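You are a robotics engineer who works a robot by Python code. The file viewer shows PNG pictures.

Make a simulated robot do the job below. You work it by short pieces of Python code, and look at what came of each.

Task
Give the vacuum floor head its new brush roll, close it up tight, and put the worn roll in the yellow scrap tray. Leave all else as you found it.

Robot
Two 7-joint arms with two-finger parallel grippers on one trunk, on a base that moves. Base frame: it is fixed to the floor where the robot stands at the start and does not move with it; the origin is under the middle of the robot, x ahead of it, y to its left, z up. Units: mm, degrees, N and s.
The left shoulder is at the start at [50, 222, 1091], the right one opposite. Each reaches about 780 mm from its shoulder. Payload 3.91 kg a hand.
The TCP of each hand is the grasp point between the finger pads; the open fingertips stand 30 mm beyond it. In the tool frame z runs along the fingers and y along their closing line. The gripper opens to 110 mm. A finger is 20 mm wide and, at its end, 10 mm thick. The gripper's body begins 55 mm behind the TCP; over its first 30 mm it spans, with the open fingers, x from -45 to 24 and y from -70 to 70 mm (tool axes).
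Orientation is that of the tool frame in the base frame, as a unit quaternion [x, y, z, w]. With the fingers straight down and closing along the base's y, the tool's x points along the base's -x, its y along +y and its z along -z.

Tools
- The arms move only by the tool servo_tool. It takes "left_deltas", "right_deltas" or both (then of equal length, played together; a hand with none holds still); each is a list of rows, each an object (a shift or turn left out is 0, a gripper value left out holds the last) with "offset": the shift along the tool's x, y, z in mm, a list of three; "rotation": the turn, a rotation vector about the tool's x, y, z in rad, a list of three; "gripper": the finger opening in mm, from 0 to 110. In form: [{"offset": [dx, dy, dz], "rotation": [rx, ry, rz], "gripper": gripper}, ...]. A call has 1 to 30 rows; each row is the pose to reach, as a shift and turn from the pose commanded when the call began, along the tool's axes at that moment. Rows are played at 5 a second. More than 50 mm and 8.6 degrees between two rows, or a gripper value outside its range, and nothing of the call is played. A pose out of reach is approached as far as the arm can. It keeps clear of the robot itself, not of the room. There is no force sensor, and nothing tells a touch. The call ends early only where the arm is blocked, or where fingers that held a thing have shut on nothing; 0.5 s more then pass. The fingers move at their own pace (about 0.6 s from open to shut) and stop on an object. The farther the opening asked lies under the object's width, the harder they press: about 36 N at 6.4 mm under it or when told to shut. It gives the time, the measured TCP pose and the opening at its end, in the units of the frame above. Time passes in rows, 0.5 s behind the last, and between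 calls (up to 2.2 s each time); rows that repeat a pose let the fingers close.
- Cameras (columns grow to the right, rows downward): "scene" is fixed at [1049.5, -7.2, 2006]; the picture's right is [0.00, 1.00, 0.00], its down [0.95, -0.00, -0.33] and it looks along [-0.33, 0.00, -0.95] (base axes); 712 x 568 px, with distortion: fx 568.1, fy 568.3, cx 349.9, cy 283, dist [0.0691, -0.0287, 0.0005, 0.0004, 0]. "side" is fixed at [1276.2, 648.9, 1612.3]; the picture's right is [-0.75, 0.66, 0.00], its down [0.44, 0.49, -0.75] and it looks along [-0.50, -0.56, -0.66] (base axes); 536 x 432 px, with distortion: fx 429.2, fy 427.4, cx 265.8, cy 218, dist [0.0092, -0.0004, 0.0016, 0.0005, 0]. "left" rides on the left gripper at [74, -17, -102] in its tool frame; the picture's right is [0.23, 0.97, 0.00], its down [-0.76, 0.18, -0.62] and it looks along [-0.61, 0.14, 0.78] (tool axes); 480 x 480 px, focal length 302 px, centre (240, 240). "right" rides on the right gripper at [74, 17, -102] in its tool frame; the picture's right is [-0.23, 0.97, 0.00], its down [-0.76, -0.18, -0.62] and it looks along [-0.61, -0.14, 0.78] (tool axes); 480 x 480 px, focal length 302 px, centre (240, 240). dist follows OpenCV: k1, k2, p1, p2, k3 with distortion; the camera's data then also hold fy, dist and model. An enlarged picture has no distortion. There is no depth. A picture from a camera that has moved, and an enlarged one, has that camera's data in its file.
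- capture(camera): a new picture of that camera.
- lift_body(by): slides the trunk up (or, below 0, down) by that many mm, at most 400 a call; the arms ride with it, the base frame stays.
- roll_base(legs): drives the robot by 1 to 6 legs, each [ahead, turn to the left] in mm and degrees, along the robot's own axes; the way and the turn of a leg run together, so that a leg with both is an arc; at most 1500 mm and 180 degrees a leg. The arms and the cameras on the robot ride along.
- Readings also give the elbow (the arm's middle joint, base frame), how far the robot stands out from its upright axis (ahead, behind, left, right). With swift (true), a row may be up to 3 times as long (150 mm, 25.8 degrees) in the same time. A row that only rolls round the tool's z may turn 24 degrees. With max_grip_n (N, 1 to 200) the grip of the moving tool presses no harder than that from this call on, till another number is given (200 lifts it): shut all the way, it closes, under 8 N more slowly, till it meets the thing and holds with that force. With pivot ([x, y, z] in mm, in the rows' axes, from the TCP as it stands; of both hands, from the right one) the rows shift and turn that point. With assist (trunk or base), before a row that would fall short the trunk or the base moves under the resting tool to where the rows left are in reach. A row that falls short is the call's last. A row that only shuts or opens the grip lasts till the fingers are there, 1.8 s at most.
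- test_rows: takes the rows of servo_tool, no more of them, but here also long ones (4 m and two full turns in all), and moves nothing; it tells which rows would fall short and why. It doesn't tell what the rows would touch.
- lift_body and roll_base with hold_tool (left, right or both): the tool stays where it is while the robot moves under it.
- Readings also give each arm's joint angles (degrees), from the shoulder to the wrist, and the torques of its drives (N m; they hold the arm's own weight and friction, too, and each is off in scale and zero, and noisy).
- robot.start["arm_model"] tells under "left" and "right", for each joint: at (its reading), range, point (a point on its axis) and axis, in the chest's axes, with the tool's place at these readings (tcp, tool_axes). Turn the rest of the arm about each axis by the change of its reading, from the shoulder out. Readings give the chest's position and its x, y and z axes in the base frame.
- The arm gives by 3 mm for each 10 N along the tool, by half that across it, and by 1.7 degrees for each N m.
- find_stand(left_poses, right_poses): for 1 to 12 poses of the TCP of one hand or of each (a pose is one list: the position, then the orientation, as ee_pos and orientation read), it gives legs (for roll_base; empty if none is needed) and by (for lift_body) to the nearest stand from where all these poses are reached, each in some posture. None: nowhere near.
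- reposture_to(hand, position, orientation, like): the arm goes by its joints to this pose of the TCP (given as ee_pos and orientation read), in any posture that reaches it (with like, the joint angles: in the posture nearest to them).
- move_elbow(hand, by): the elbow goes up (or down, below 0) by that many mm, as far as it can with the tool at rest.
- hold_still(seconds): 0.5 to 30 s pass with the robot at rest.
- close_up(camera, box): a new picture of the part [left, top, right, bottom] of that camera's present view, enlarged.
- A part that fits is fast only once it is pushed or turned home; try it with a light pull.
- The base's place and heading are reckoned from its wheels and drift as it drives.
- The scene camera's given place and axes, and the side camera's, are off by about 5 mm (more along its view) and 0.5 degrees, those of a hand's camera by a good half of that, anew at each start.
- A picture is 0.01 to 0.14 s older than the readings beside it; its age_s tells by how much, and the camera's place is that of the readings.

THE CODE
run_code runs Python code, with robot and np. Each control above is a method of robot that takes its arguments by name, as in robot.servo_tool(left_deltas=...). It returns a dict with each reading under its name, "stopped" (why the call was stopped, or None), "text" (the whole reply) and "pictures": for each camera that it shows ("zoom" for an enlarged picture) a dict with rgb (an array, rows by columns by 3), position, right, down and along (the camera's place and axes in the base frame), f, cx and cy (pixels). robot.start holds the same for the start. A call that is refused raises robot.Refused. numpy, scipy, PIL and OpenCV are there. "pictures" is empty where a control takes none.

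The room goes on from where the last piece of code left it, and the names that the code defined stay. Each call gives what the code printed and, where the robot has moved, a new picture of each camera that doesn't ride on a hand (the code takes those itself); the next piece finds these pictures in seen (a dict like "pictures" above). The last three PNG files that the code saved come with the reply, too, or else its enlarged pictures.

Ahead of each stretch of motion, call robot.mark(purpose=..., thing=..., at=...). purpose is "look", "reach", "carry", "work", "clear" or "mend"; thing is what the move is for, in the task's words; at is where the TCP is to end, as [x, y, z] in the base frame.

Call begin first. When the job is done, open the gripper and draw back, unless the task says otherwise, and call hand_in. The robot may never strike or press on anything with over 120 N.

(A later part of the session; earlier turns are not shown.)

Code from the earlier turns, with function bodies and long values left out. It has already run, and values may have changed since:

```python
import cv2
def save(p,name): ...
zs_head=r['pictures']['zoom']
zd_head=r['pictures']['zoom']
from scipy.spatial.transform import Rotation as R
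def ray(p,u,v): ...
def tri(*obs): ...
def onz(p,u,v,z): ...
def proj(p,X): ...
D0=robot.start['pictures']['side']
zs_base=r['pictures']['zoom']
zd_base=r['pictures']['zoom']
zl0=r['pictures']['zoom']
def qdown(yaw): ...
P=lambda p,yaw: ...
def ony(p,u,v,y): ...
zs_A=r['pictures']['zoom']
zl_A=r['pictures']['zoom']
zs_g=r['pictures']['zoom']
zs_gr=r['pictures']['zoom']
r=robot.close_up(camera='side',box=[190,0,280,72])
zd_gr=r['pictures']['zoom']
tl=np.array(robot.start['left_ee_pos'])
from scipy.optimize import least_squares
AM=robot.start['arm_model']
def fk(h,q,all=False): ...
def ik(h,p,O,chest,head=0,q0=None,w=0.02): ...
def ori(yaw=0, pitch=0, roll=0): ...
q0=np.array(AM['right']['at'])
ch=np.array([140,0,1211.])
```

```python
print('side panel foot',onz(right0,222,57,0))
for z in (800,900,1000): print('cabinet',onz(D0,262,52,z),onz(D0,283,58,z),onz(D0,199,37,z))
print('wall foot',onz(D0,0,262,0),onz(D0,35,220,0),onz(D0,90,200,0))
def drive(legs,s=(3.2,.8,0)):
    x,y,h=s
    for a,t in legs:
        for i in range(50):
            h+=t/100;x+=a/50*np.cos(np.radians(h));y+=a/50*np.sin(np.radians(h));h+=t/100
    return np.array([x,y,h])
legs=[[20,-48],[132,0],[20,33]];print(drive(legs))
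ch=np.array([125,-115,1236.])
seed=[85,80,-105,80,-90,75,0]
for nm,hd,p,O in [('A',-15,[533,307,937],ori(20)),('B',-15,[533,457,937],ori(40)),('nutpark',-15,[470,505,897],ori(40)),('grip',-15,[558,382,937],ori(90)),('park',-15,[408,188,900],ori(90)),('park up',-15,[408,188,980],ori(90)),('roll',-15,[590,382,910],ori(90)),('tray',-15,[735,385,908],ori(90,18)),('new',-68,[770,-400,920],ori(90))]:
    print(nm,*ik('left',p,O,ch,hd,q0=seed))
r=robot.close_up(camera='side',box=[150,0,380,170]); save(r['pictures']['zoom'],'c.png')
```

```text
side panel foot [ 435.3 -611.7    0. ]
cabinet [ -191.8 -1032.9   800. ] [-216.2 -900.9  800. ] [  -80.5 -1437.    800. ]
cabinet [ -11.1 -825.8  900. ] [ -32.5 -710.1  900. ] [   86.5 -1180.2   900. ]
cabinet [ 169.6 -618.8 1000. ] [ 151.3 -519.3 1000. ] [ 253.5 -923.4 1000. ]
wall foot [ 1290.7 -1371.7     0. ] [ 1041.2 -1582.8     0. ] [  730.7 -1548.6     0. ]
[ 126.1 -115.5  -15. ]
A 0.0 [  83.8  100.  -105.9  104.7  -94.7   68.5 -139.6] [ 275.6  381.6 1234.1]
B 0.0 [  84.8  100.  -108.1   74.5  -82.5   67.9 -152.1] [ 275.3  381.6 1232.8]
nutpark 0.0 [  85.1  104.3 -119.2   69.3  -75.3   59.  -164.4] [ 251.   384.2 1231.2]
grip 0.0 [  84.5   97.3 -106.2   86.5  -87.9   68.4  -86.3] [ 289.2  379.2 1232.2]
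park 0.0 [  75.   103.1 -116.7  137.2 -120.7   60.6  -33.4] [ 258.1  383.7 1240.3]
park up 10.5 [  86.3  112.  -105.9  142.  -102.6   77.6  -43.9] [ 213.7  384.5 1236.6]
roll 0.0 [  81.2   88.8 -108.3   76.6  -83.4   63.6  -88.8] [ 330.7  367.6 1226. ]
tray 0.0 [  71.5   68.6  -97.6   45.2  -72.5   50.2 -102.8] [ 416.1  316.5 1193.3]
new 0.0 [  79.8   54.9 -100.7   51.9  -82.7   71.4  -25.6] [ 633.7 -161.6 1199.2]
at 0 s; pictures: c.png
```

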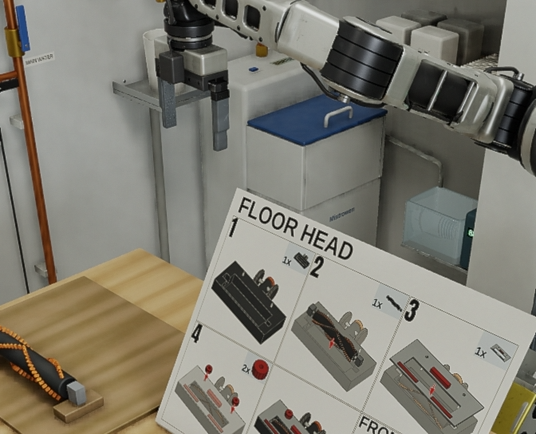

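```python
ST={}
def show(r,extra=False):
    ST.clear();ST.update(r)
    O=R.from_quat(r['left_orientation']);e=(O*R.from_quat([0,1,0,0]).inv()).as_euler('zyx',degrees=True)
    print('t',r['time'],'stop',r['stopped'],'pos',r['left_ee_pos'],'yaw,y,x',e,'w',r['left_gripper_width'],'q',r['left_joint angles'],'tq',r['left_joint torques'],'elb',r['left_elbow'])
    if extra: print(r['text'])
robot.mark(purpose='reach',thing='floor head',at=[486,234,1241])
r=robot.lift_body(by=145); show(r,True)
if r['left_ee_pos'][2]>1215:
    robot.mark(purpose='reach',thing='floor head',at=[641,30,1241])
    r=robot.roll_base(legs=[[20,-48],[132,0],[20,38]]); show(r,True)
```

```text
t 2.4 stop None pos [486.2, 232.7, 1238.6] yaw,y,x [ 0.1  0.1 -0. ] w 109.8 q [109.5, 39.7, -82.7, 78.6, -78.3, 112.1, -137.7] tq [11.42, -1.24, 7.94, -0.75, 0.18, 0.05, -0.12] elb [276.8, 395.3, 1319.1]
time: 2.4
left_ee_pos: [486.2, 232.7, 1238.6]
left_orientation: [-0.001, 1.0, 0.0, -0.001]
left_gripper_width: 109.8
left_joint angles: [109.5, 39.7, -82.7, 78.6, -78.3, 112.1, -137.7]
left_joint torques: [11.42, -1.24, 7.94, -0.75, 0.18, 0.05, -0.12]
left_elbow: [276.8, 395.3, 1319.1]
right_ee_pos: [373.7, -535.7, 1224.0]
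right_orientation: [0.0, 1.0, 0.0, 0.0]
right_gripper_width: 110.1
right_joint angles: [113.9, 3.0, 83.6, 76.6, 67.7, 99.9, 97.1]
right_joint torques: [12.15, -1.42, -6.11, -1.54, -0.03, 0.11, 0.13]
right_elbow: [321.3, -258.7, 1357.3]
trunk travel left (down, up): [-478.0, 5.0]
robot x, y, heading: [3.2, 0.8, 0.0]
stands out: [535.0, 293.0, 463.0, 605.0]
chest position: [-0.1, -0.5, 1235.0]
chest axes: [[1.0, 0.0, -0.0002], [0.0, 1.0, 0.0], [0.0002, 0.0, 1.0]]
t 11.6 stop stopped in leg 3: the robot was blocked (the scanner: something stands in the base's way); the commanded pose is now the measured one pos [651.6, -38.0, 1240.5] yaw,y,x [-17.1   0.1  -0.1] w 109.8 q [109.5, 39.7, -82.6, 78.5, -78.4, 112.2, -137.8] tq [10.95, -0.78, 7.45, -0.69, 0.11, -0.02, -0.01] elb [500.3, 178.0, 1318.4]
time: 11.6
left_ee_pos: [651.6, -38.0, 1240.5]
left_orientation: [0.149, 0.989, -0.001, -0.001]
left_gripper_width: 109.8
left_joint angles: [109.5, 39.7, -82.6, 78.5, -78.4, 112.2, -137.8]
left_joint torques: [10.95, -0.78, 7.45, -0.69, 0.11, -0.02, -0.01]
left_elbow: [500.3, 178.0, 1318.4]
right_ee_pos: [315.2, -739.4, 1225.0]
right_orientation: [0.15, 0.989, 0.0, 0.0]
right_gripper_width: 110.1
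right_joint angles: [113.9, 3.0, 83.5, 76.5, 67.7, 100.0, 97.1]
right_joint torques: [11.68, -1.94, -5.8, -1.37, 0.04, 0.01, 0.1]
right_elbow: [351.0, -458.4, 1357.5]
trunk travel left (down, up): [-477.0, 5.0]
robot x, y, heading: [119.4, -114.7, -17.4]
stands out: [535.0, 293.0, 463.0, 606.0]
chest position: [118.3, -117.2, 1235.0]
chest axes: [[0.9548, -0.2972, 0.0], [0.2972, 0.9548, 0.0], [0.0, 0.0, 1.0]]
stopped in leg 3: the robot was blocked (the scanner: something stands in the base's way); the commanded pose is now the measured one
at 12 s; pictures: scene, side
```

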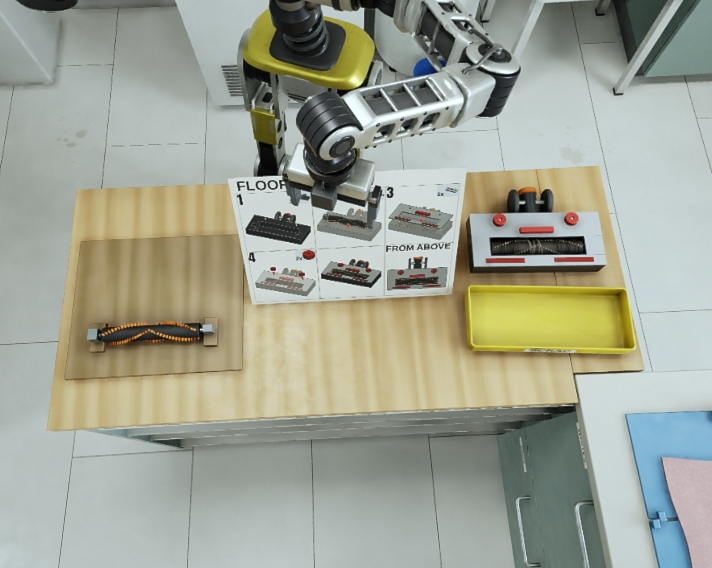

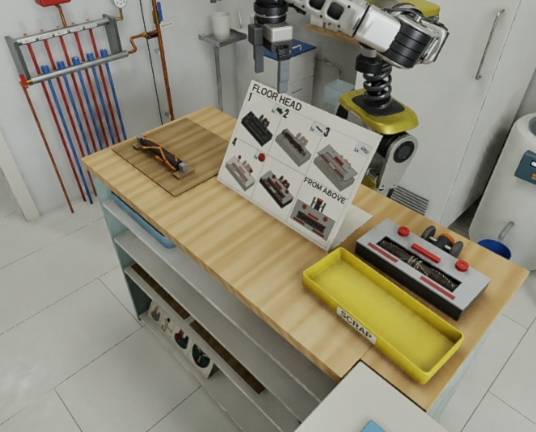

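```python
from scipy.spatial.transform import Slerp
from scipy.interpolate import PchipInterpolator
CMD={}
def sync():
    CMD['p']=np.array(ST['left_ee_pos'],float);CMD['O']=R.from_quat(ST['left_orientation']).as_matrix()
sync();CMD['g']=110
def mkrows(poses):
    rows=[]
    for p,O,g in poses:
        d={'offset':[float(x) for x in CMD['O'].T@(np.array(p,float)-CMD['p'])],'rotation':[float(x) for x in R.from_matrix(CMD['O'].T@O).as_rotvec()]}
        if g is not None:d['gripper']=float(g)
        rows.append(d)
    return rows
def path(wps,g=None,v=38,w=7.0,nmin=2,gspan=(0,0.8)):
    # wps: list of (p,O); smooth, eased path from the commanded pose
    ps=[CMD['p']]+[np.array(p,float) for p,O in wps];Os=R.from_matrix([CMD['O']]+[O for p,O in wps])
    c=[max(np.linalg.norm(ps[i+1]-ps[i])/v,np.degrees((Os[i+1]*Os[i].inv()).magnitude())/w,1e-3) for i in range(len(wps))]
    s=np.r_[0,np.cumsum(c)];f=PchipInterpolator(s,np.array(ps));sl=Slerp(s,Os)
    n=max(nmin,int(np.ceil(s[-1]+1)))
    while True:
        wt=np.array([min(1,(i+1)/2.5,(n-i)/3.0) for i in range(n)]);u=np.clip(np.cumsum(wt)/wt.sum()*s[-1],0,s[-1])
        P_=np.vstack([ps[0],f(u)]);Q=sl(np.r_[0,u])
        if np.linalg.norm(np.diff(P_,axis=0),axis=1).max()<min(48,v*1.25) and np.degrees((Q[1:]*Q[:-1].inv()).magnitude()).max()<8.4:break
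        n+=1
    out=[]
    for i in range(n):
        gi=None
        if g is not None and (i+1)/n>=gspan[0]: gi=g
        out.append((P_[i+1],Q[i+1].as_matrix(),gi))
    return out
def play(poses,**kw):
    r=robot.servo_tool(left_deltas=mkrows(poses),**kw);show(r)
    if r['stopped']: print(r['text']);sync()
    else: CMD['p']=np.array(poses[-1][0],float);CMD['O']=poses[-1][1]
    print('   err',np.array(r['left_ee_pos'])-CMD['p'],np.round(np.degrees((R.from_quat(r['left_orientation'])*R.from_matrix(CMD['O']).inv()).as_rotvec()),2).tolist(),'chest',r['chest position'],'n',len(poses))
    return r
def test(poses):
    r=robot.test_rows(left_deltas=mkrows(poses));print(len(poses),r['text']);return r
PIC={}
def snap(name,box=None,cam='left',file=None):
    r=robot.capture(camera=cam) if box is None else robot.close_up(camera=cam,box=[int(round(b)) for b in box])
    p=r['pictures'][cam if box is None else 'zoom'];p['tcp']=np.array(ST['left_ee_pos'],float);p['quat']=np.array(ST['left_orientation'],float);p['cmd']=(CMD['p'].copy(),CMD['O'].copy());p['cam']=cam
    PIC[name]=p
    if file!=False: save(p,(file or name)+'.png')
    return p
pp=path([([610,290,1205],ori(12)),([533,457,1030],ori(30))],g=40,gspan=(0.3,1))
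for p,O,g in pp: print(p)
t=test(pp);print(t.keys())
```

```text
[ 651.1  -20.  1240.4]
[ 649.6   15.2 1239.7]
[ 646.6   57.8 1237.8]
[ 642.7   98.7 1235. ]
[ 637.9  138.  1231.2]
[ 632.4  175.6 1226.5]
[ 626.3  211.3 1221.1]
[ 619.7  245.2 1214.9]
[ 612.9  277.2 1208. ]
[ 605.6  307.3 1199.3]
[ 596.7  336.1 1183.3]
[ 586.2  363.4 1160.7]
[ 574.3  389.3 1132.7]
[ 561.3  413.6 1100.7]
[ 547.5  436.2 1066.1]
[ 537.9  450.3 1042.1]
[ 533.  457. 1030.]
17 left hand would fall short: row 12 (row 12: joint 1, 6 at its end (1 is at the shoulder); short by 25.0 mm and 2.0 degrees; another posture of the arm reaches the last pose; with assist the robot looks for a place from which the rows are in reach)
dict_keys(['stopped', 'text', 'left hand would fall short', 'pictures'])
at 12 s; pictures: scene, side
```

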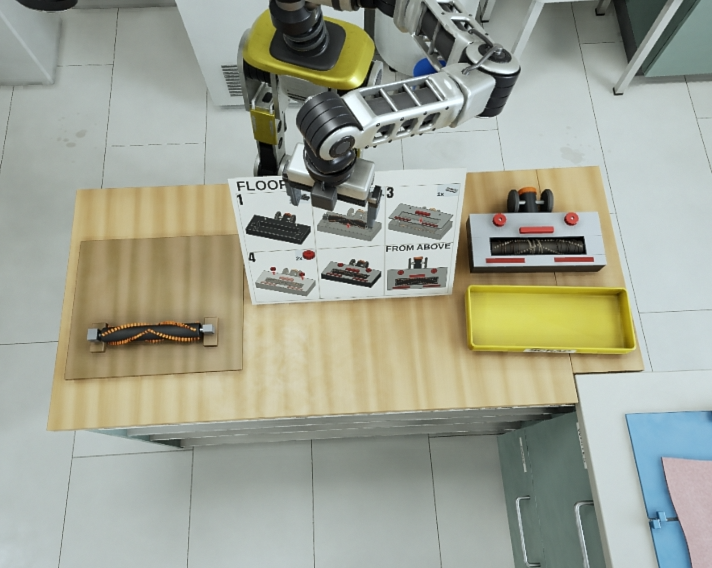

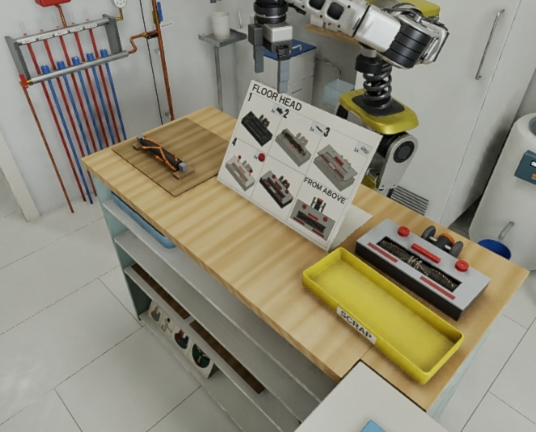

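```python
for via in ([([690,140,1170],ori(0)),([650,340,1060],ori(18))],[([700,120,1130],ori(0)),([660,340,1040],ori(18))]):
    pp=path(via+[([533,457,1020],ori(30))],g=40,gspan=(0.3,1))
    test(pp)
    test(pp+[([533,457,937],ori(30),None),([533,457,937],ori(120),None),([533,457,970],ori(120),None),([470,505,897],ori(120),None),([470,505,990],ori(120),None),([533,307,990],ori(0),None),([533,307,937],ori(0),None),([558,382,975],ori(90),None),([460,330,975],ori(90),None),([408,188,940],ori(90),None),([408,188,900],ori(90),None)])
    test(pp+[([590,382,910],ori(90),None),([590,382,980],ori(90),None),([738,380,960],ori(90,18),None),([738,380,908],ori(90,18),None)])
```

```text
17 every row is in reach
28 every row is in reach
21 every row is in reach
18 every row is in reach
29 every row is in reach
22 every row is in reach
at 12 s; pictures: scene, side
```

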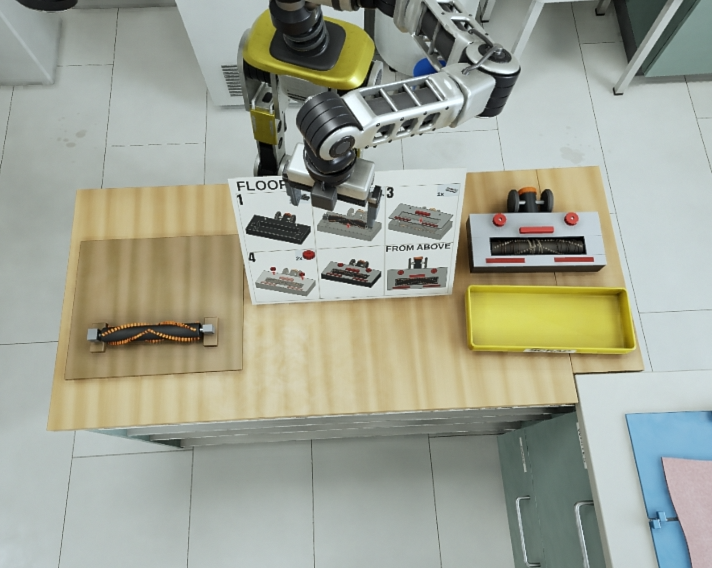

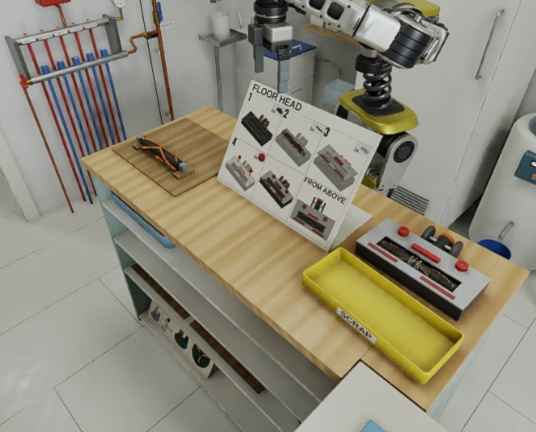

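```python
robot.mark(purpose='reach',thing='thumb nut of the floor head',at=[533,457,1000])
pp=path([([690,140,1170],ori(0)),([650,340,1055],ori(18)),([533,457,1000],ori(30))],g=42,gspan=(0.3,1))
r=play(pp);print(r['text'],r['pictures'].keys())
p=snap('B1');print({k:v for k,v in p.items() if k!='rgb'})
snap('B1z',[120,20,400,300])
```

```text
t 15.5 stop None pos [534.4, 457.2, 1001.2] yaw,y,x [29.9 -0.1 -0.1] w 41.7 q [100.8, 106.7, -105.1, 76.8, -91.9, 84.5, -162.2] tq [1.18, -1.64, 8.77, 0.58, 0.19, -0.05, 0.02] elb [258.5, 377.7, 1215.5]
   err [1.4 0.2 1.2] [-0.08, -0.14, -0.09] chest [117.7, -117.2, 1235.8] n 17
time: 15.5
left_ee_pos: [534.4, 457.2, 1001.2]
left_orientation: [-0.258, 0.966, -0.001, 0.001]
left_gripper_width: 41.7
left_joint angles: [100.8, 106.7, -105.1, 76.8, -91.9, 84.5, -162.2]
left_joint torques: [1.18, -1.64, 8.77, 0.58, 0.19, -0.05, 0.02]
left_elbow: [258.5, 377.7, 1215.5]
right_ee_pos: [315.2, -739.4, 1224.9]
right_orientation: [0.15, 0.989, 0.0, 0.0]
right_gripper_width: 110.1
right_joint angles: [113.8, 3.0, 83.6, 76.6, 67.7, 99.9, 97.1]
right_joint torques: [11.74, -2.38, -5.86, -1.48, 0.03, 0.02, 0.1]
right_elbow: [349.9, -458.7, 1359.7]
left joints allow a turn about the tool's z of: [10.0, -330.0]
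trunk travel left (down, up): [-477.0, 5.0]
robot x, y, heading: [119.4, -114.8, -17.4]
stands out: [418.0, 293.0, 727.0, 606.0]
chest position: [117.7, -117.2, 1235.8]
chest axes: [[0.9548, -0.2972, 0.0], [0.2972, 0.9548, 0.0], [0.0, 0.0, 1.0]] dict_keys([])
{'position': array([ 478.4,  405.4, 1102.6]), 'right': array([-0.7,  0.7, -0. ]), 'down': array([0.6, 0.5, 0.6]), 'along': array([ 0.5,  0.4, -0.8]), 'f': 302.5, 'cx': 240.0, 'cy': 240.0, 'age_s': 0.037, 'tcp': array([ 534.4,  457.2, 1001.2]), 'quat': array([-0.3,  1. , -0. ,  0. ]), 'cmd': (array([ 533.,  457., 1000.]), array([[-0.9, -0.5,  0. ],
       [-0.5,  0.9,  0. ],
       [-0. ,  0. , -1. ]])), 'cam': 'left'}
at 15 s; pictures: scene, side, B1.png, B1z.png
```

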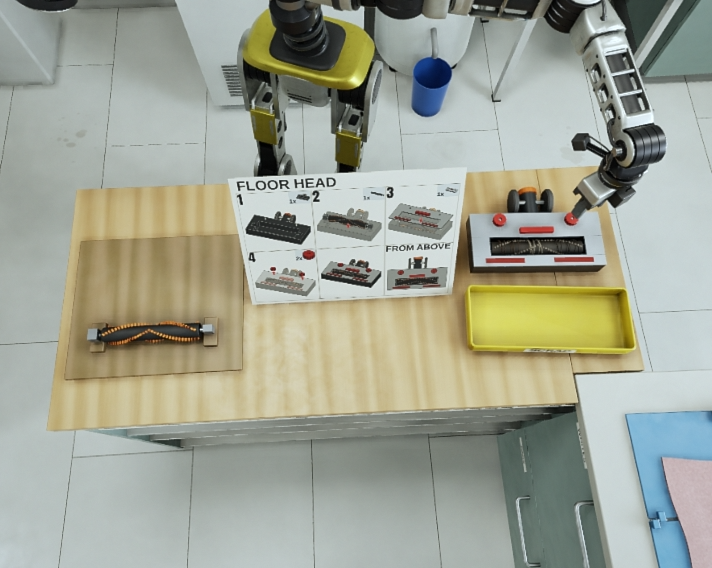

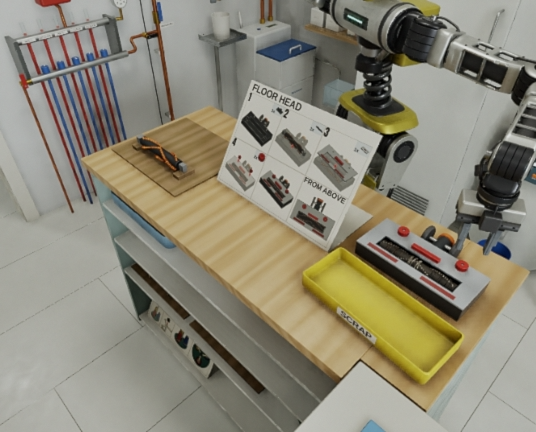

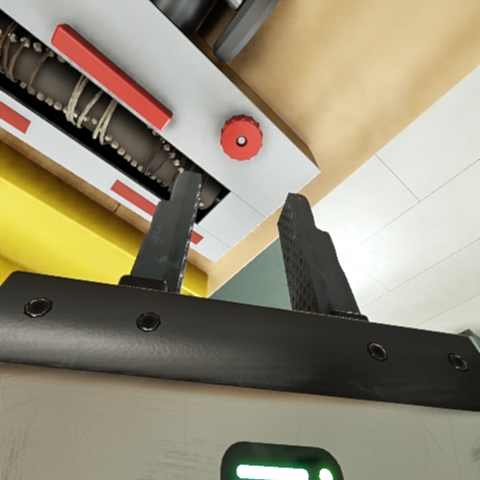

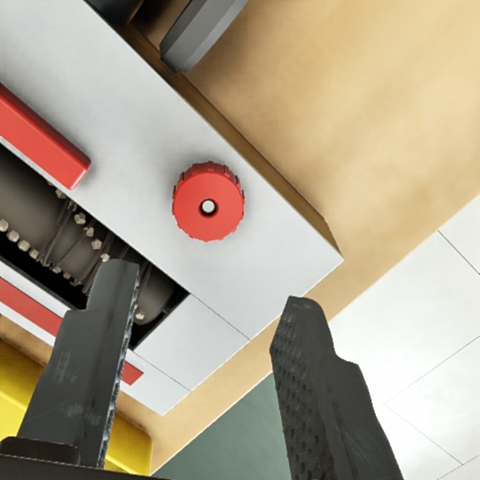

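```python
snap('sB1',[555,175,615,230],'scene','a');snap('dB1',[435,225,500,285],'side','b');snap('B1f',[160,100,330,270],'left','c')
p=PIC['B1f'];O=R.from_quat(ST['left_orientation']).as_matrix();T=np.array(ST['left_ee_pos']);w=ST['left_gripper_width']
for sy in(-1,1):
  for sx in (1,-1):
    X=T+O@[10*sx,sy*w/2,30];print(sx,sy,proj(p,X),proj(PIC['sB1'],X),proj(PIC['dB1'],X))
for z in (912,916,920):print(onz(PIC['B1z'],208,207,z))
print(ST['left_orientation'],p['right'].tolist(),p['down'].tolist(),p['along'].tolist())
```

```text
1 -1 [114.4 191.1] [207.7 340.2] [209.3 128. ]
-1 -1 [ 97.6 292. ] [271.2 421.5] [209.6 173.7]
1 1 [354.3 242.7] [379.9 243.2] [360. 160.]
-1 1 [319.9 335.9] [443.9 323.5] [362.7 206.8]
[529.9 454.5 912. ]
[528.8 453.5 916. ]
[527.7 452.5 920. ]
[-0.258, 0.966, -0.001, 0.001] [-0.6844, 0.729, -0.0015] [0.5689, 0.5354, 0.6243] [0.456, 0.4265, -0.7811]
at 15 s; pictures: a.png, b.png, c.png
```

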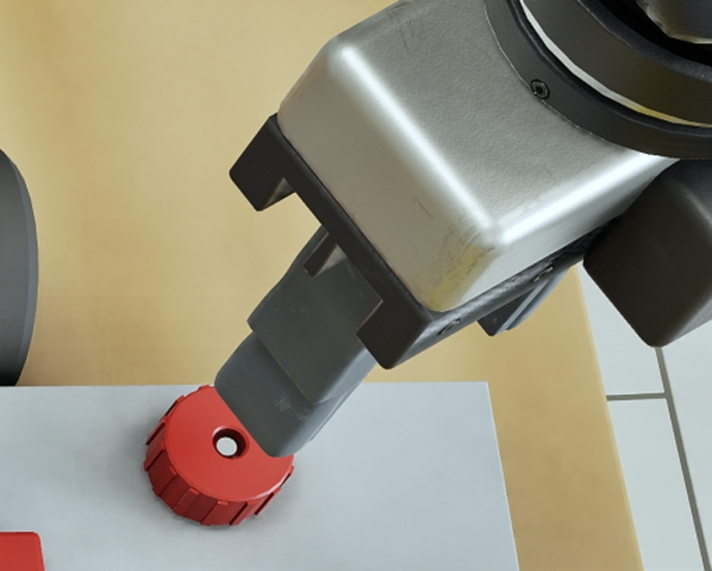

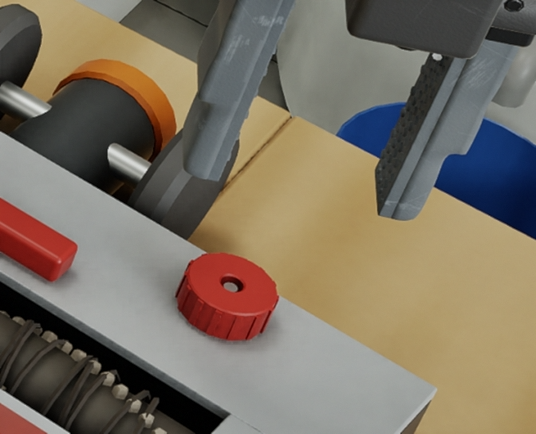

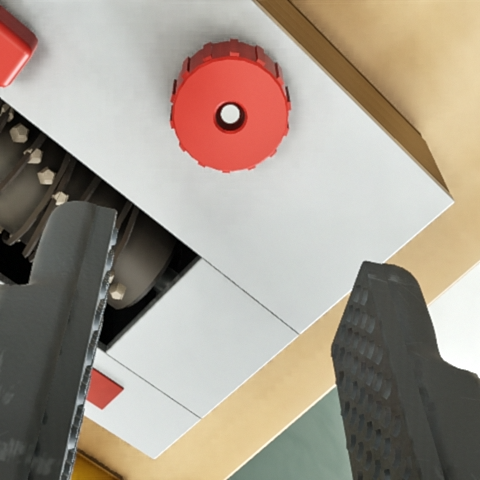

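```python
snap('B1fl',[150,160,230,240],'left','a');snap('B1fr',[265,180,345,260],'left','b');snap('B1w',[90,140,390,380],'left','c')
print(tri((PIC['sB1'],308,440),(PIC['dB1'],221,180)),T+O@[-10,-w/2,30])
print(tri((PIC['sB1'],230,442),(PIC['dB1'],232,283)))
```

```text
(array([559.3, 448.8, 976. ]), [0.5, 0.5]) [553.5 444.1 971.3]
(array([534.3, 456.8, 921.3]), [0.2, 0.2])
at 15 s; pictures: a.png, b.png, c.png
```

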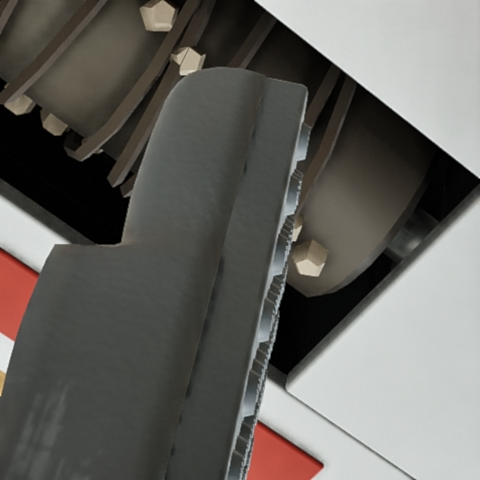

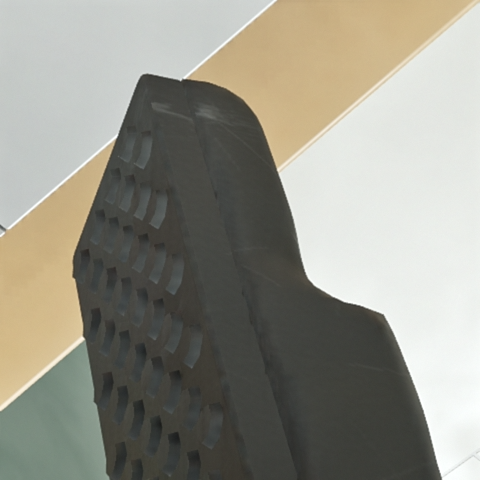

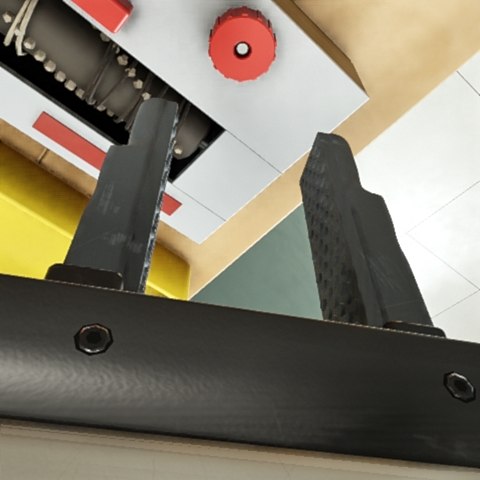

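```python
np.set_printoptions(precision=2,suppress=True)
left0['tcp']=np.array(robot.start['left_ee_pos']);left0['quat']=np.array(robot.start['left_orientation'])
def camR(p):
    M=np.array([p['right'],p['down'],p['along']]).T;U,_,V=np.linalg.svd(M);return U@V
for p in (left0,PIC['B1']):
    O=R.from_quat(p['quat']).as_matrix();print(O.T@(p['position']-p['tcp']),(O.T@camR(p)).T.round(4).tolist())
p=PIC['B1'];O=R.from_quat(p['quat']).as_matrix()
RC=R.from_matrix([R.from_quat(q['quat']).as_matrix().T@camR(q) for q in (left0,p)]).mean().as_matrix()
TC=np.mean([R.from_quat(q['quat']).as_matrix().T@(q['position']-q['tcp']) for q in (left0,p)],axis=0)
def norm(p,u,v): return np.array([(u-p['cx'])/p['f'],(v-p['cy'])/p['f']])
FO=[(PIC['B1fl'],308,85,1,-1,41.7,.15),(PIC['B1fr'],141,73,1,1,41.7,.15),(PIC['B1fr'],72,268,-1,1,41.7,.3),(left0,127,159,1,-1,109.8,.7),(left0,352,207,1,1,109.8,.7),(left0,337,235,-1,1,109.8,.7)]
def fres(m,hw,dw):
    Rc=RC@R.from_rotvec(np.radians(m[3:6])).as_matrix();out=[]
    for p,u,v,sx,sy,w,s in FO:
        d=Rc.T@(np.array([sx*hw,sy*(w+dw)/2,30])-TC-m[:3]);out+=list((d[:2]/d[2]-norm(p,u,v))*d[2]/s)
    return out
s=least_squares(lambda x:np.r_[fres(x,x[6],x[7]),x[:3]/2.5,x[3:6]/.3,(x[6]-9.5)/1,x[7]/.7],np.r_[np.zeros(6),10,0]);print(s.x,s.fun)
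MNT=s.x[:6]
def cor(p,m=None):
    m=MNT if m is None else m
    q=dict(p);Rc=camR(p);q['position']=p['position']+Rc@RC.T@m[:3];Rn=Rc@R.from_rotvec(np.radians(m[3:6])).as_matrix()
    q['right'],q['down'],q['along']=Rn.T;return q
for z in (912,916,920):print(onz(cor(PIC['B1f']),230,116,z),np.linalg.norm(onz(cor(PIC['B1f']),454,201,z-12)-onz(cor(PIC['B1f']),154,460,z-12)),np.linalg.norm(onz(cor(zl0),153.5,216,z)-onz(cor(zl0),393,265,z)),onz(cor(zl0),393,265,z))
```

```text
[  72.73  -17.35 -102.5 ] [[0.2275, 0.9738, -0.0006], [-0.7617, 0.1776, -0.6232], [-0.6067, 0.1423, 0.7821]]
[  74.23  -17.23 -101.46] [[0.2298, 0.9732, -0.0012], [-0.7609, 0.1789, -0.6237], [-0.6068, 0.1442, 0.7817]]
[ 2.1  -1.01  2.64  0.15 -0.09  0.14  9.75  0.87] [ 0.39 -0.06 -0.01  0.47 -0.89 -0.74 -0.46 -0.35  0.83 -0.86 -0.13  0.63
  0.84 -0.4   1.05  0.5  -0.29  0.45  0.25  1.24]
[527.65 451.61 912.  ] 120.28548466943337 150.25207817448546 [528.34 455.72 912.  ]
[526.58 450.59 916.  ] 117.87932258619936 148.13409704554593 [526.69 452.33 916.  ]
[525.5  449.57 920.  ] 115.47316050296543 146.01611591660637 [525.05 448.93 920.  ]
at 15 s; pictures: none, as the robot has not moved
```

```python
tgt=CMD['p']+[-6.8,-5.7,-57]
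robot.mark(purpose='reach',thing='thumb nut of the floor head',at=tgt.tolist())
r=play(path([(tgt,ori(28))],v=22))
snap('sB2',[550,185,610,235],'scene','a');snap('dB2',[435,235,490,285],'side','b');snap('B2f',[160,120,330,290],'left','c');snap('B2',file=False)
print(PIC['B2']['position']-PIC['B1']['position'])
```

```text
t 16.6 stop None pos [529.6, 452.1, 943.8] yaw,y,x [28.13  0.   -0.  ] w 41.7 q [97.5, 105.1, -114.9, 76.1, -87.6, 72.3, -163.5] tq [1.5, -1.71, 7.46, -0.36, 0.2, -0.14, -0.11] elb [264.1, 376.5, 1220.8]
   err [3.4 0.8 0.8] [0.0, 0.0, 0.13] chest [117.7, -117.1, 1235.8] n 4
[ -5.9  -3.3 -57.2]
at 17 s; pictures: scene, side, a.png, b.png, c.png
```

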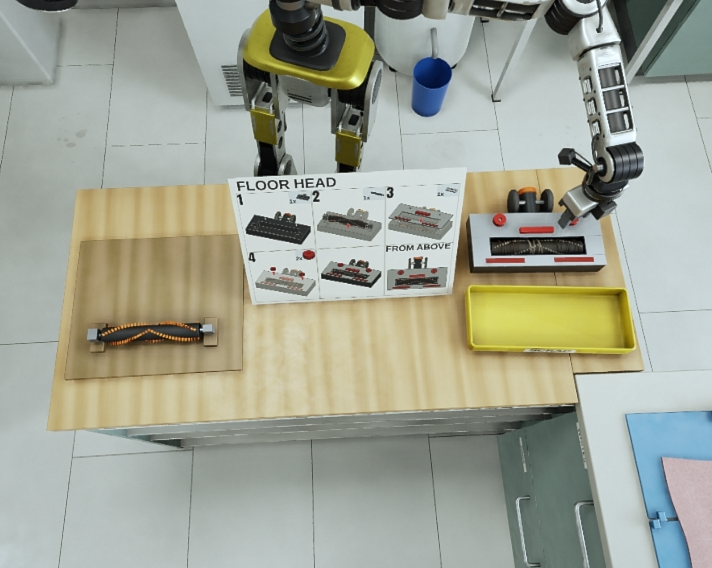

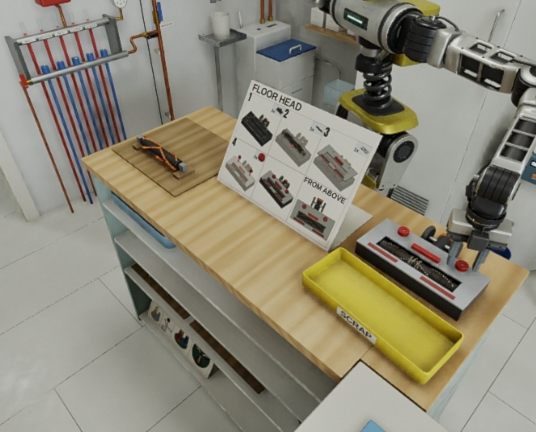

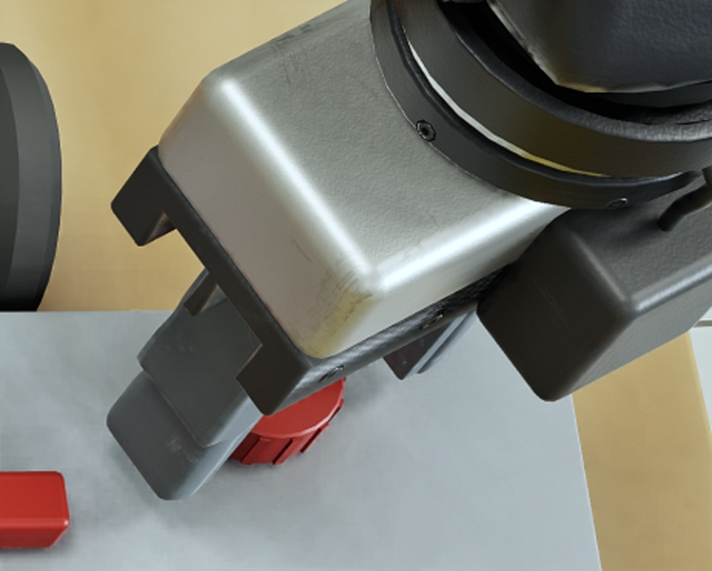

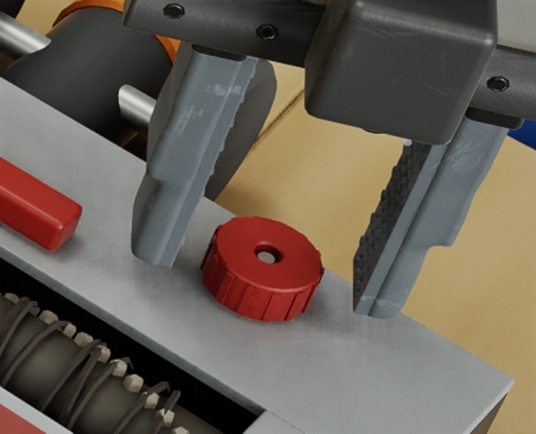

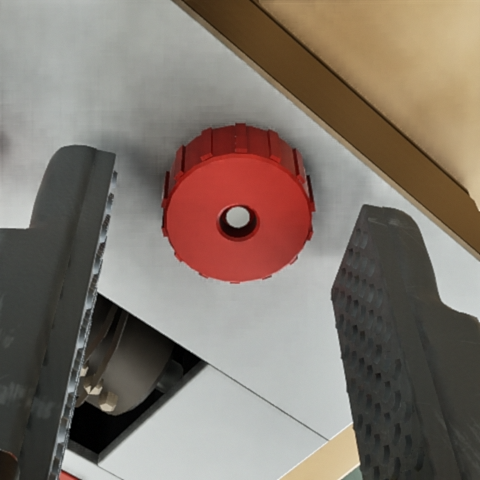

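```python
r=robot.capture(camera='left');print(r['text'],r['pictures']['left']['position'],PIC['B2']['position'])
def toolcam(p,m=None):
    m=MNT if m is None else m
    q=dict(p);q['position']=TC+m[:3];Rn=RC@R.from_rotvec(np.radians(m[3:6])).as_matrix();q['right'],q['down'],q['along']=Rn.T;return q
O=R.from_quat(ST['left_orientation']).as_matrix();T=np.array(ST['left_ee_pos']);w=41.7+.87
tc=toolcam(PIC['B2f']);print(proj(tc,[0,0,30]),proj(tc,[9.75,-w/2,30]),proj(tc,[9.75,w/2,30]),proj(tc,[-9.75,w/2,30]))
off=np.array([5.8,4.7,4.7]);d=PIC['dB2']
obs=[((-9.75,-w/2,30),(172,269)),((-9.75,w/2,30),(354,314)),((9.75,w/2,30),(352,258))]
e=[np.array(uv)-proj(d,T+off+O@X) for X,uv in obs];print(e);e=np.mean(e,0)
dt=dict(d);dt['position']=O.T@(d['position']-T-off)
for k in('right','down','along'):dt[k]=O.T@d[k]
X,res=tri((tc,238,222),(dt,268-e[0],252-e[1]));print(X,res,T+O@X)
print(tri((cor(PIC['B2f']),238,222),(cor(PIC['B1f']),230,116)))
print('plate',tri((cor(PIC['B2f']),206,362),(cor(PIC['B1f']),200,256)),tri((cor(PIC['B2f']),328,440),(cor(PIC['B1f']),300,333)))
for z in (26,28,30,32): print(z,onz(tc,238,222,z),np.linalg.norm(onz(tc,166,218,z)-onz(tc,312,218,z)),np.linalg.norm(onz(toolcam(PIC['B1f']),173,115,z+57.2)-onz(toolcam(PIC['B1f']),288,115,z+57.2)))
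```

```text
taken [ 472.5  402.1 1045.4] [ 472.5  402.1 1045.4]
[229.31 227.8 ] [117.08 152.85] [362.84 204.14] [328.92 294.33]
[array([-0.36,  1.73]), array([1.58, 2.67]), array([-1.01,  1.23])]
[ 2.66  0.74 27.99] [0.2, 0.2] [526.9  451.5  915.81]
(array([525.91, 450.25, 917.96]), [0.2, 0.2])
plate (array([561.43, 472.99, 904.99]), [0.2, 0.2]) (array([560.47, 508.81, 905.32]), [0.1, 0.1])
26 [ 3.77  0.61 26.  ] 24.592720859847958 24.89434997602667
28 [ 2.63  0.91 28.  ] 24.985119890652218 25.167096812267975
30 [ 1.48  1.21 30.  ] 25.37751892145648 25.43984364850927
32 [ 0.33  1.51 32.  ] 25.769917952260734 25.712590484750574
at 17 s; pictures: none, as the robot has not moved
```

```python
def nutfit(p,guess,R0=None,dbg=None):
    # centre of the bore's mouth / stud: returns centroid of the non-red blob inside the nut
    im=p['rgb'].astype(float);u,v=guess
    hsv=cv2.cvtColor(p['rgb'],cv2.COLOR_RGB2HSV)
    yy,xx=np.mgrid[:im.shape[0],:im.shape[1]]
    m=((xx-u)**2+(yy-v)**2<(R0 or 30)**2)&(hsv[...,1]<70)&(hsv[...,2]>110)
    n,l,s,c=cv2.connectedComponentsWithStats(m.astype(np.uint8))
    if n<2:return None
    i=1+np.argmax(s[1:,4]);return c[i],s[i,4]
tgt=CMD['p']+CMD['O']@[2.65,0.8,8]
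robot.mark(purpose='reach',thing='thumb nut of the floor head',at=tgt.tolist())
r=play(path([(tgt,ori(28))],v=10))
NB=[195,160,285,250]
p=snap('B3n',NB,'left','c');snap('B3',file='a');snap('dB3',[435,235,490,285],'side','b')
print(proj(toolcam(p),[0,0,20]),PIC['B3']['position']-PIC['B2']['position'])
```

```text
t 17.3 stop None pos [525.4, 450.3, 935.4] yaw,y,x [28.13  0.   -0.  ] w 41.7 q [96.9, 105.2, -116.2, 76.5, -87.2, 70.6, -163.4] tq [0.91, -1.62, 7.56, -0.46, 0.21, -0.12, -0.08] elb [262.2, 377.5, 1222.5]
   err [ 1.92 -0.46  0.4 ] [0.0, 0.0, 0.13] chest [117.7, -117.1, 1235.8] n 2
[246.93 276.12] [-3.7 -0.3 -6.2]
at 17 s; pictures: scene, side, c.png, a.png, b.png
```

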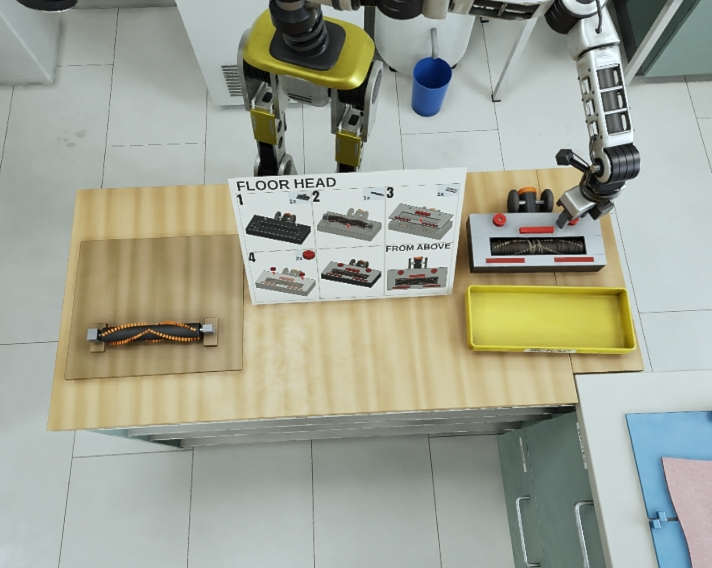

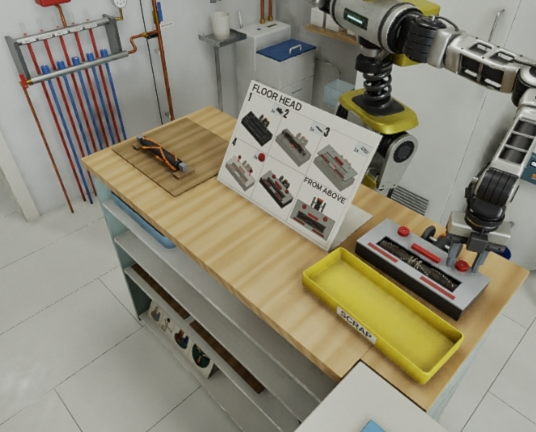

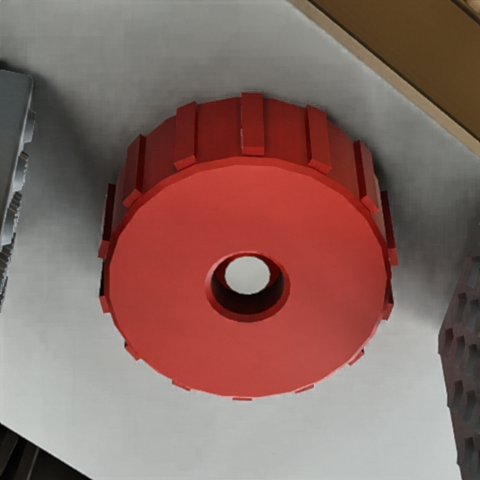

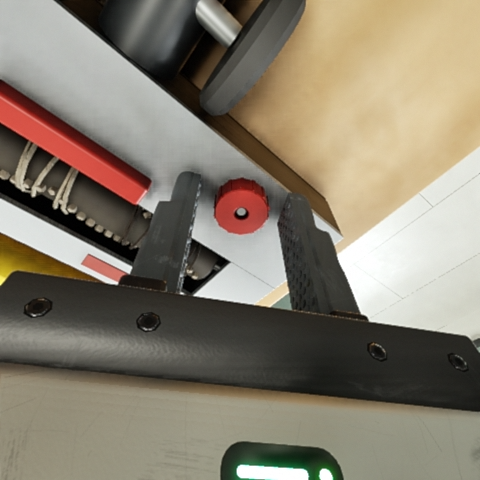

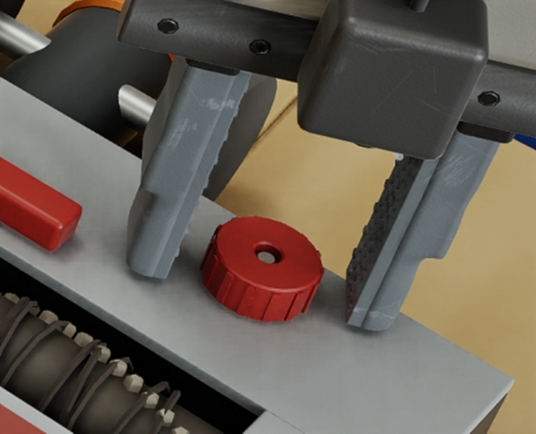

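```python
def fixedtool(d,obs,off=np.array([5.8,4.7,4.7])):
    O=R.from_quat(d['quat']).as_matrix();T=d['tcp']
    dt=dict(d);dt['position']=O.T@(d['position']-T-off)
    for k in('right','down','along'):dt[k]=O.T@d[k]
    e=np.array([np.array(uv)-proj(dt,X) for X,uv in obs]);print('  shift',e.tolist())
    dt['cx']+=e[:,0].mean();dt['cy']+=e[:,1].mean();return dt
dt=fixedtool(PIC['dB3'],[((-9.75,-w/2,30),(165,281)),((-9.75,w/2,30),(347,325)),((9.75,w/2,30),(345,270))])
tc=toolcam(PIC['B3n'])
print(tri((tc,248,286),(dt,268,252)),tri((tc,247,275),(dt,266,257)))
print(np.linalg.norm(onz(tc,103,278,20)-onz(tc,391,278,20)),np.linalg.norm(onz(tc,206,286,20)-onz(tc,290,286,20)),np.linalg.norm(onz(tc,212,286,20)-onz(tc,284,286,20)),np.linalg.norm(onz(tc,224,275,22)-onz(tc,270,275,22)))
print('plate corner',tri((toolcam(PIC['B3']),342,237),(dt,514,379)))
```

```text
shift [[-0.3268231259194181, 3.3680006871321666], [3.3682809347960756, 3.5909988227783742], [0.6560062867795295, 2.797940611441163]]
(array([-0.99,  0.18, 20.05]), [0.2, 0.2]) (array([-1.04,  0.16, 21.85]), [0.1, 0.1])
25.341651772404443 7.418518142264266 6.358729833865449 4.109806612818611
plate corner (array([-11.75,  60.81,  32.68]), [0.7, 0.7])
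at 17 s; pictures: none, as the robot has not moved
```

```python
p0=CMD['p']+CMD['O']@[-0.8,0.15,0]
robot.mark(purpose='work',thing='thumb nut of the floor head',at=p0.tolist())
r=play([(p0,ori(28),None),(p0,ori(28),0),(p0,ori(31),None),(p0,ori(35),None),(p0,ori(38),None)])
p=snap('B4n',NB,'left','c');snap('B4',file='a');snap('sH4',[455,170,625,290],'scene','b')
```

```text
t 18.9 stop None pos [526.0, 451.5, 936.4] yaw,y,x [37.81  0.   -0.  ] w 24.5 q [97.9, 105.3, -116.5, 76.4, -87.5, 71.1, -153.7] tq [1.29, -1.89, 8.38, -0.43, 0.07, -0.1, 0.06] elb [263.0, 375.7, 1219.4]
   err [1.88 0.23 1.4 ] [0.0, 0.0, -0.19] chest [118.8, -116.8, 1234.5] n 5
at 19 s; pictures: scene, side, c.png, a.png, b.png
```

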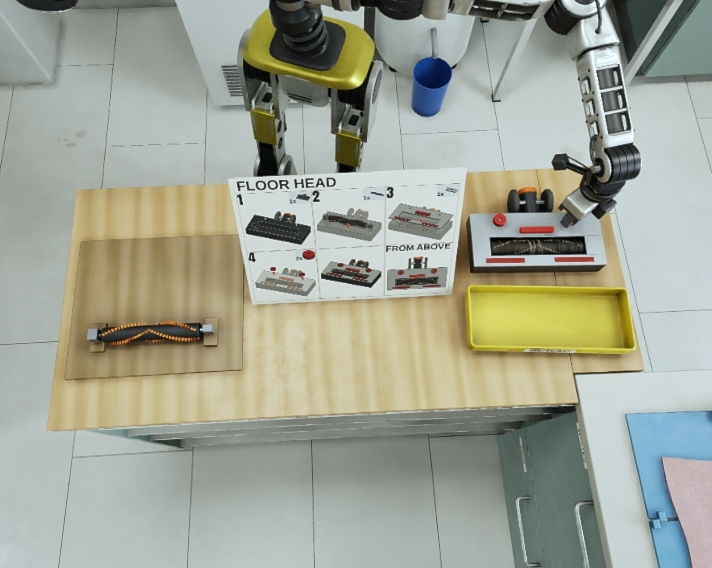

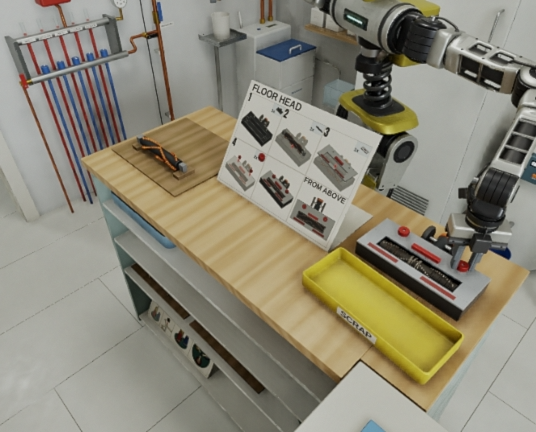

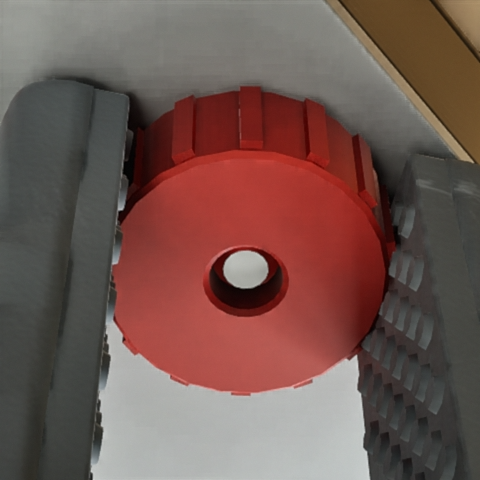

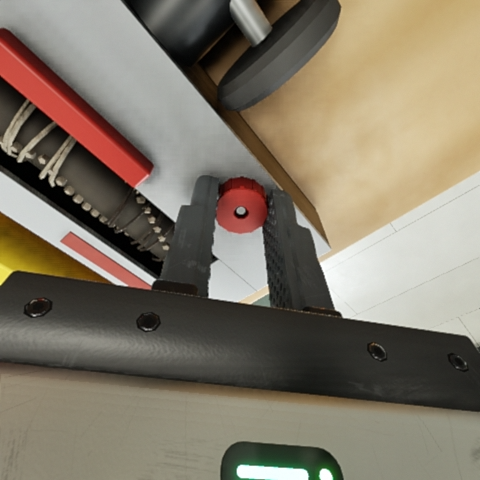

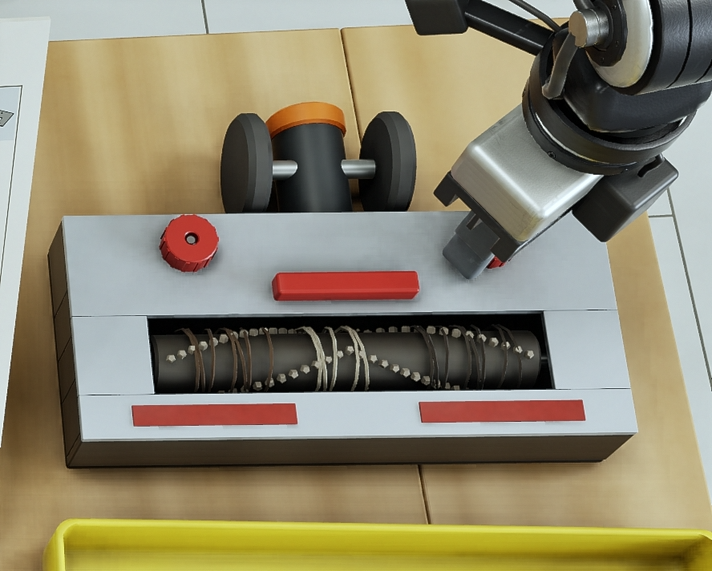

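```python
def spin(p_from,p_to,y0,y1,g=None,step=22.5):
    n=int(np.ceil(abs(y1-y0)/step+0.9));wt=np.ones(n)
    if n>2: wt[0]=wt[-1]=0.55
    u=np.cumsum(wt)/wt.sum()
    return [(np.array(p_from)+(np.array(p_to)-np.array(p_from))*s,ori(y0+(y1-y0)*s),g) for s in u]
PB=p0.copy()
robot.mark(purpose='work',thing='thumb nut of the floor head',at=(PB+[0,0,1.2]).tolist())
r=play(spin(PB,PB+[0,0,1.2],38,355))
p=snap('B5n',NB,'left','c');snap('B5',file='a');snap('sH5',[455,170,625,290],'scene','b');snap('dB5',[435,235,490,285],'side',False)
```

```text
t 22.3 stop None pos [526.8, 450.5, 936.4] yaw,y,x [-4.81  0.   -0.  ] w 24.5 q [95.7, 104.7, -115.5, 75.9, -86.4, 70.3, 163.3] tq [1.17, -1.3, 8.31, -0.88, -0.08, -0.03, 0.01] elb [264.0, 378.8, 1222.1]
   err [ 2.68 -0.77  0.2 ] [0.0, 0.0, 0.19] chest [118.6, -116.8, 1237.8] n 15
at 22 s; pictures: scene, side, c.png, a.png, b.png
```

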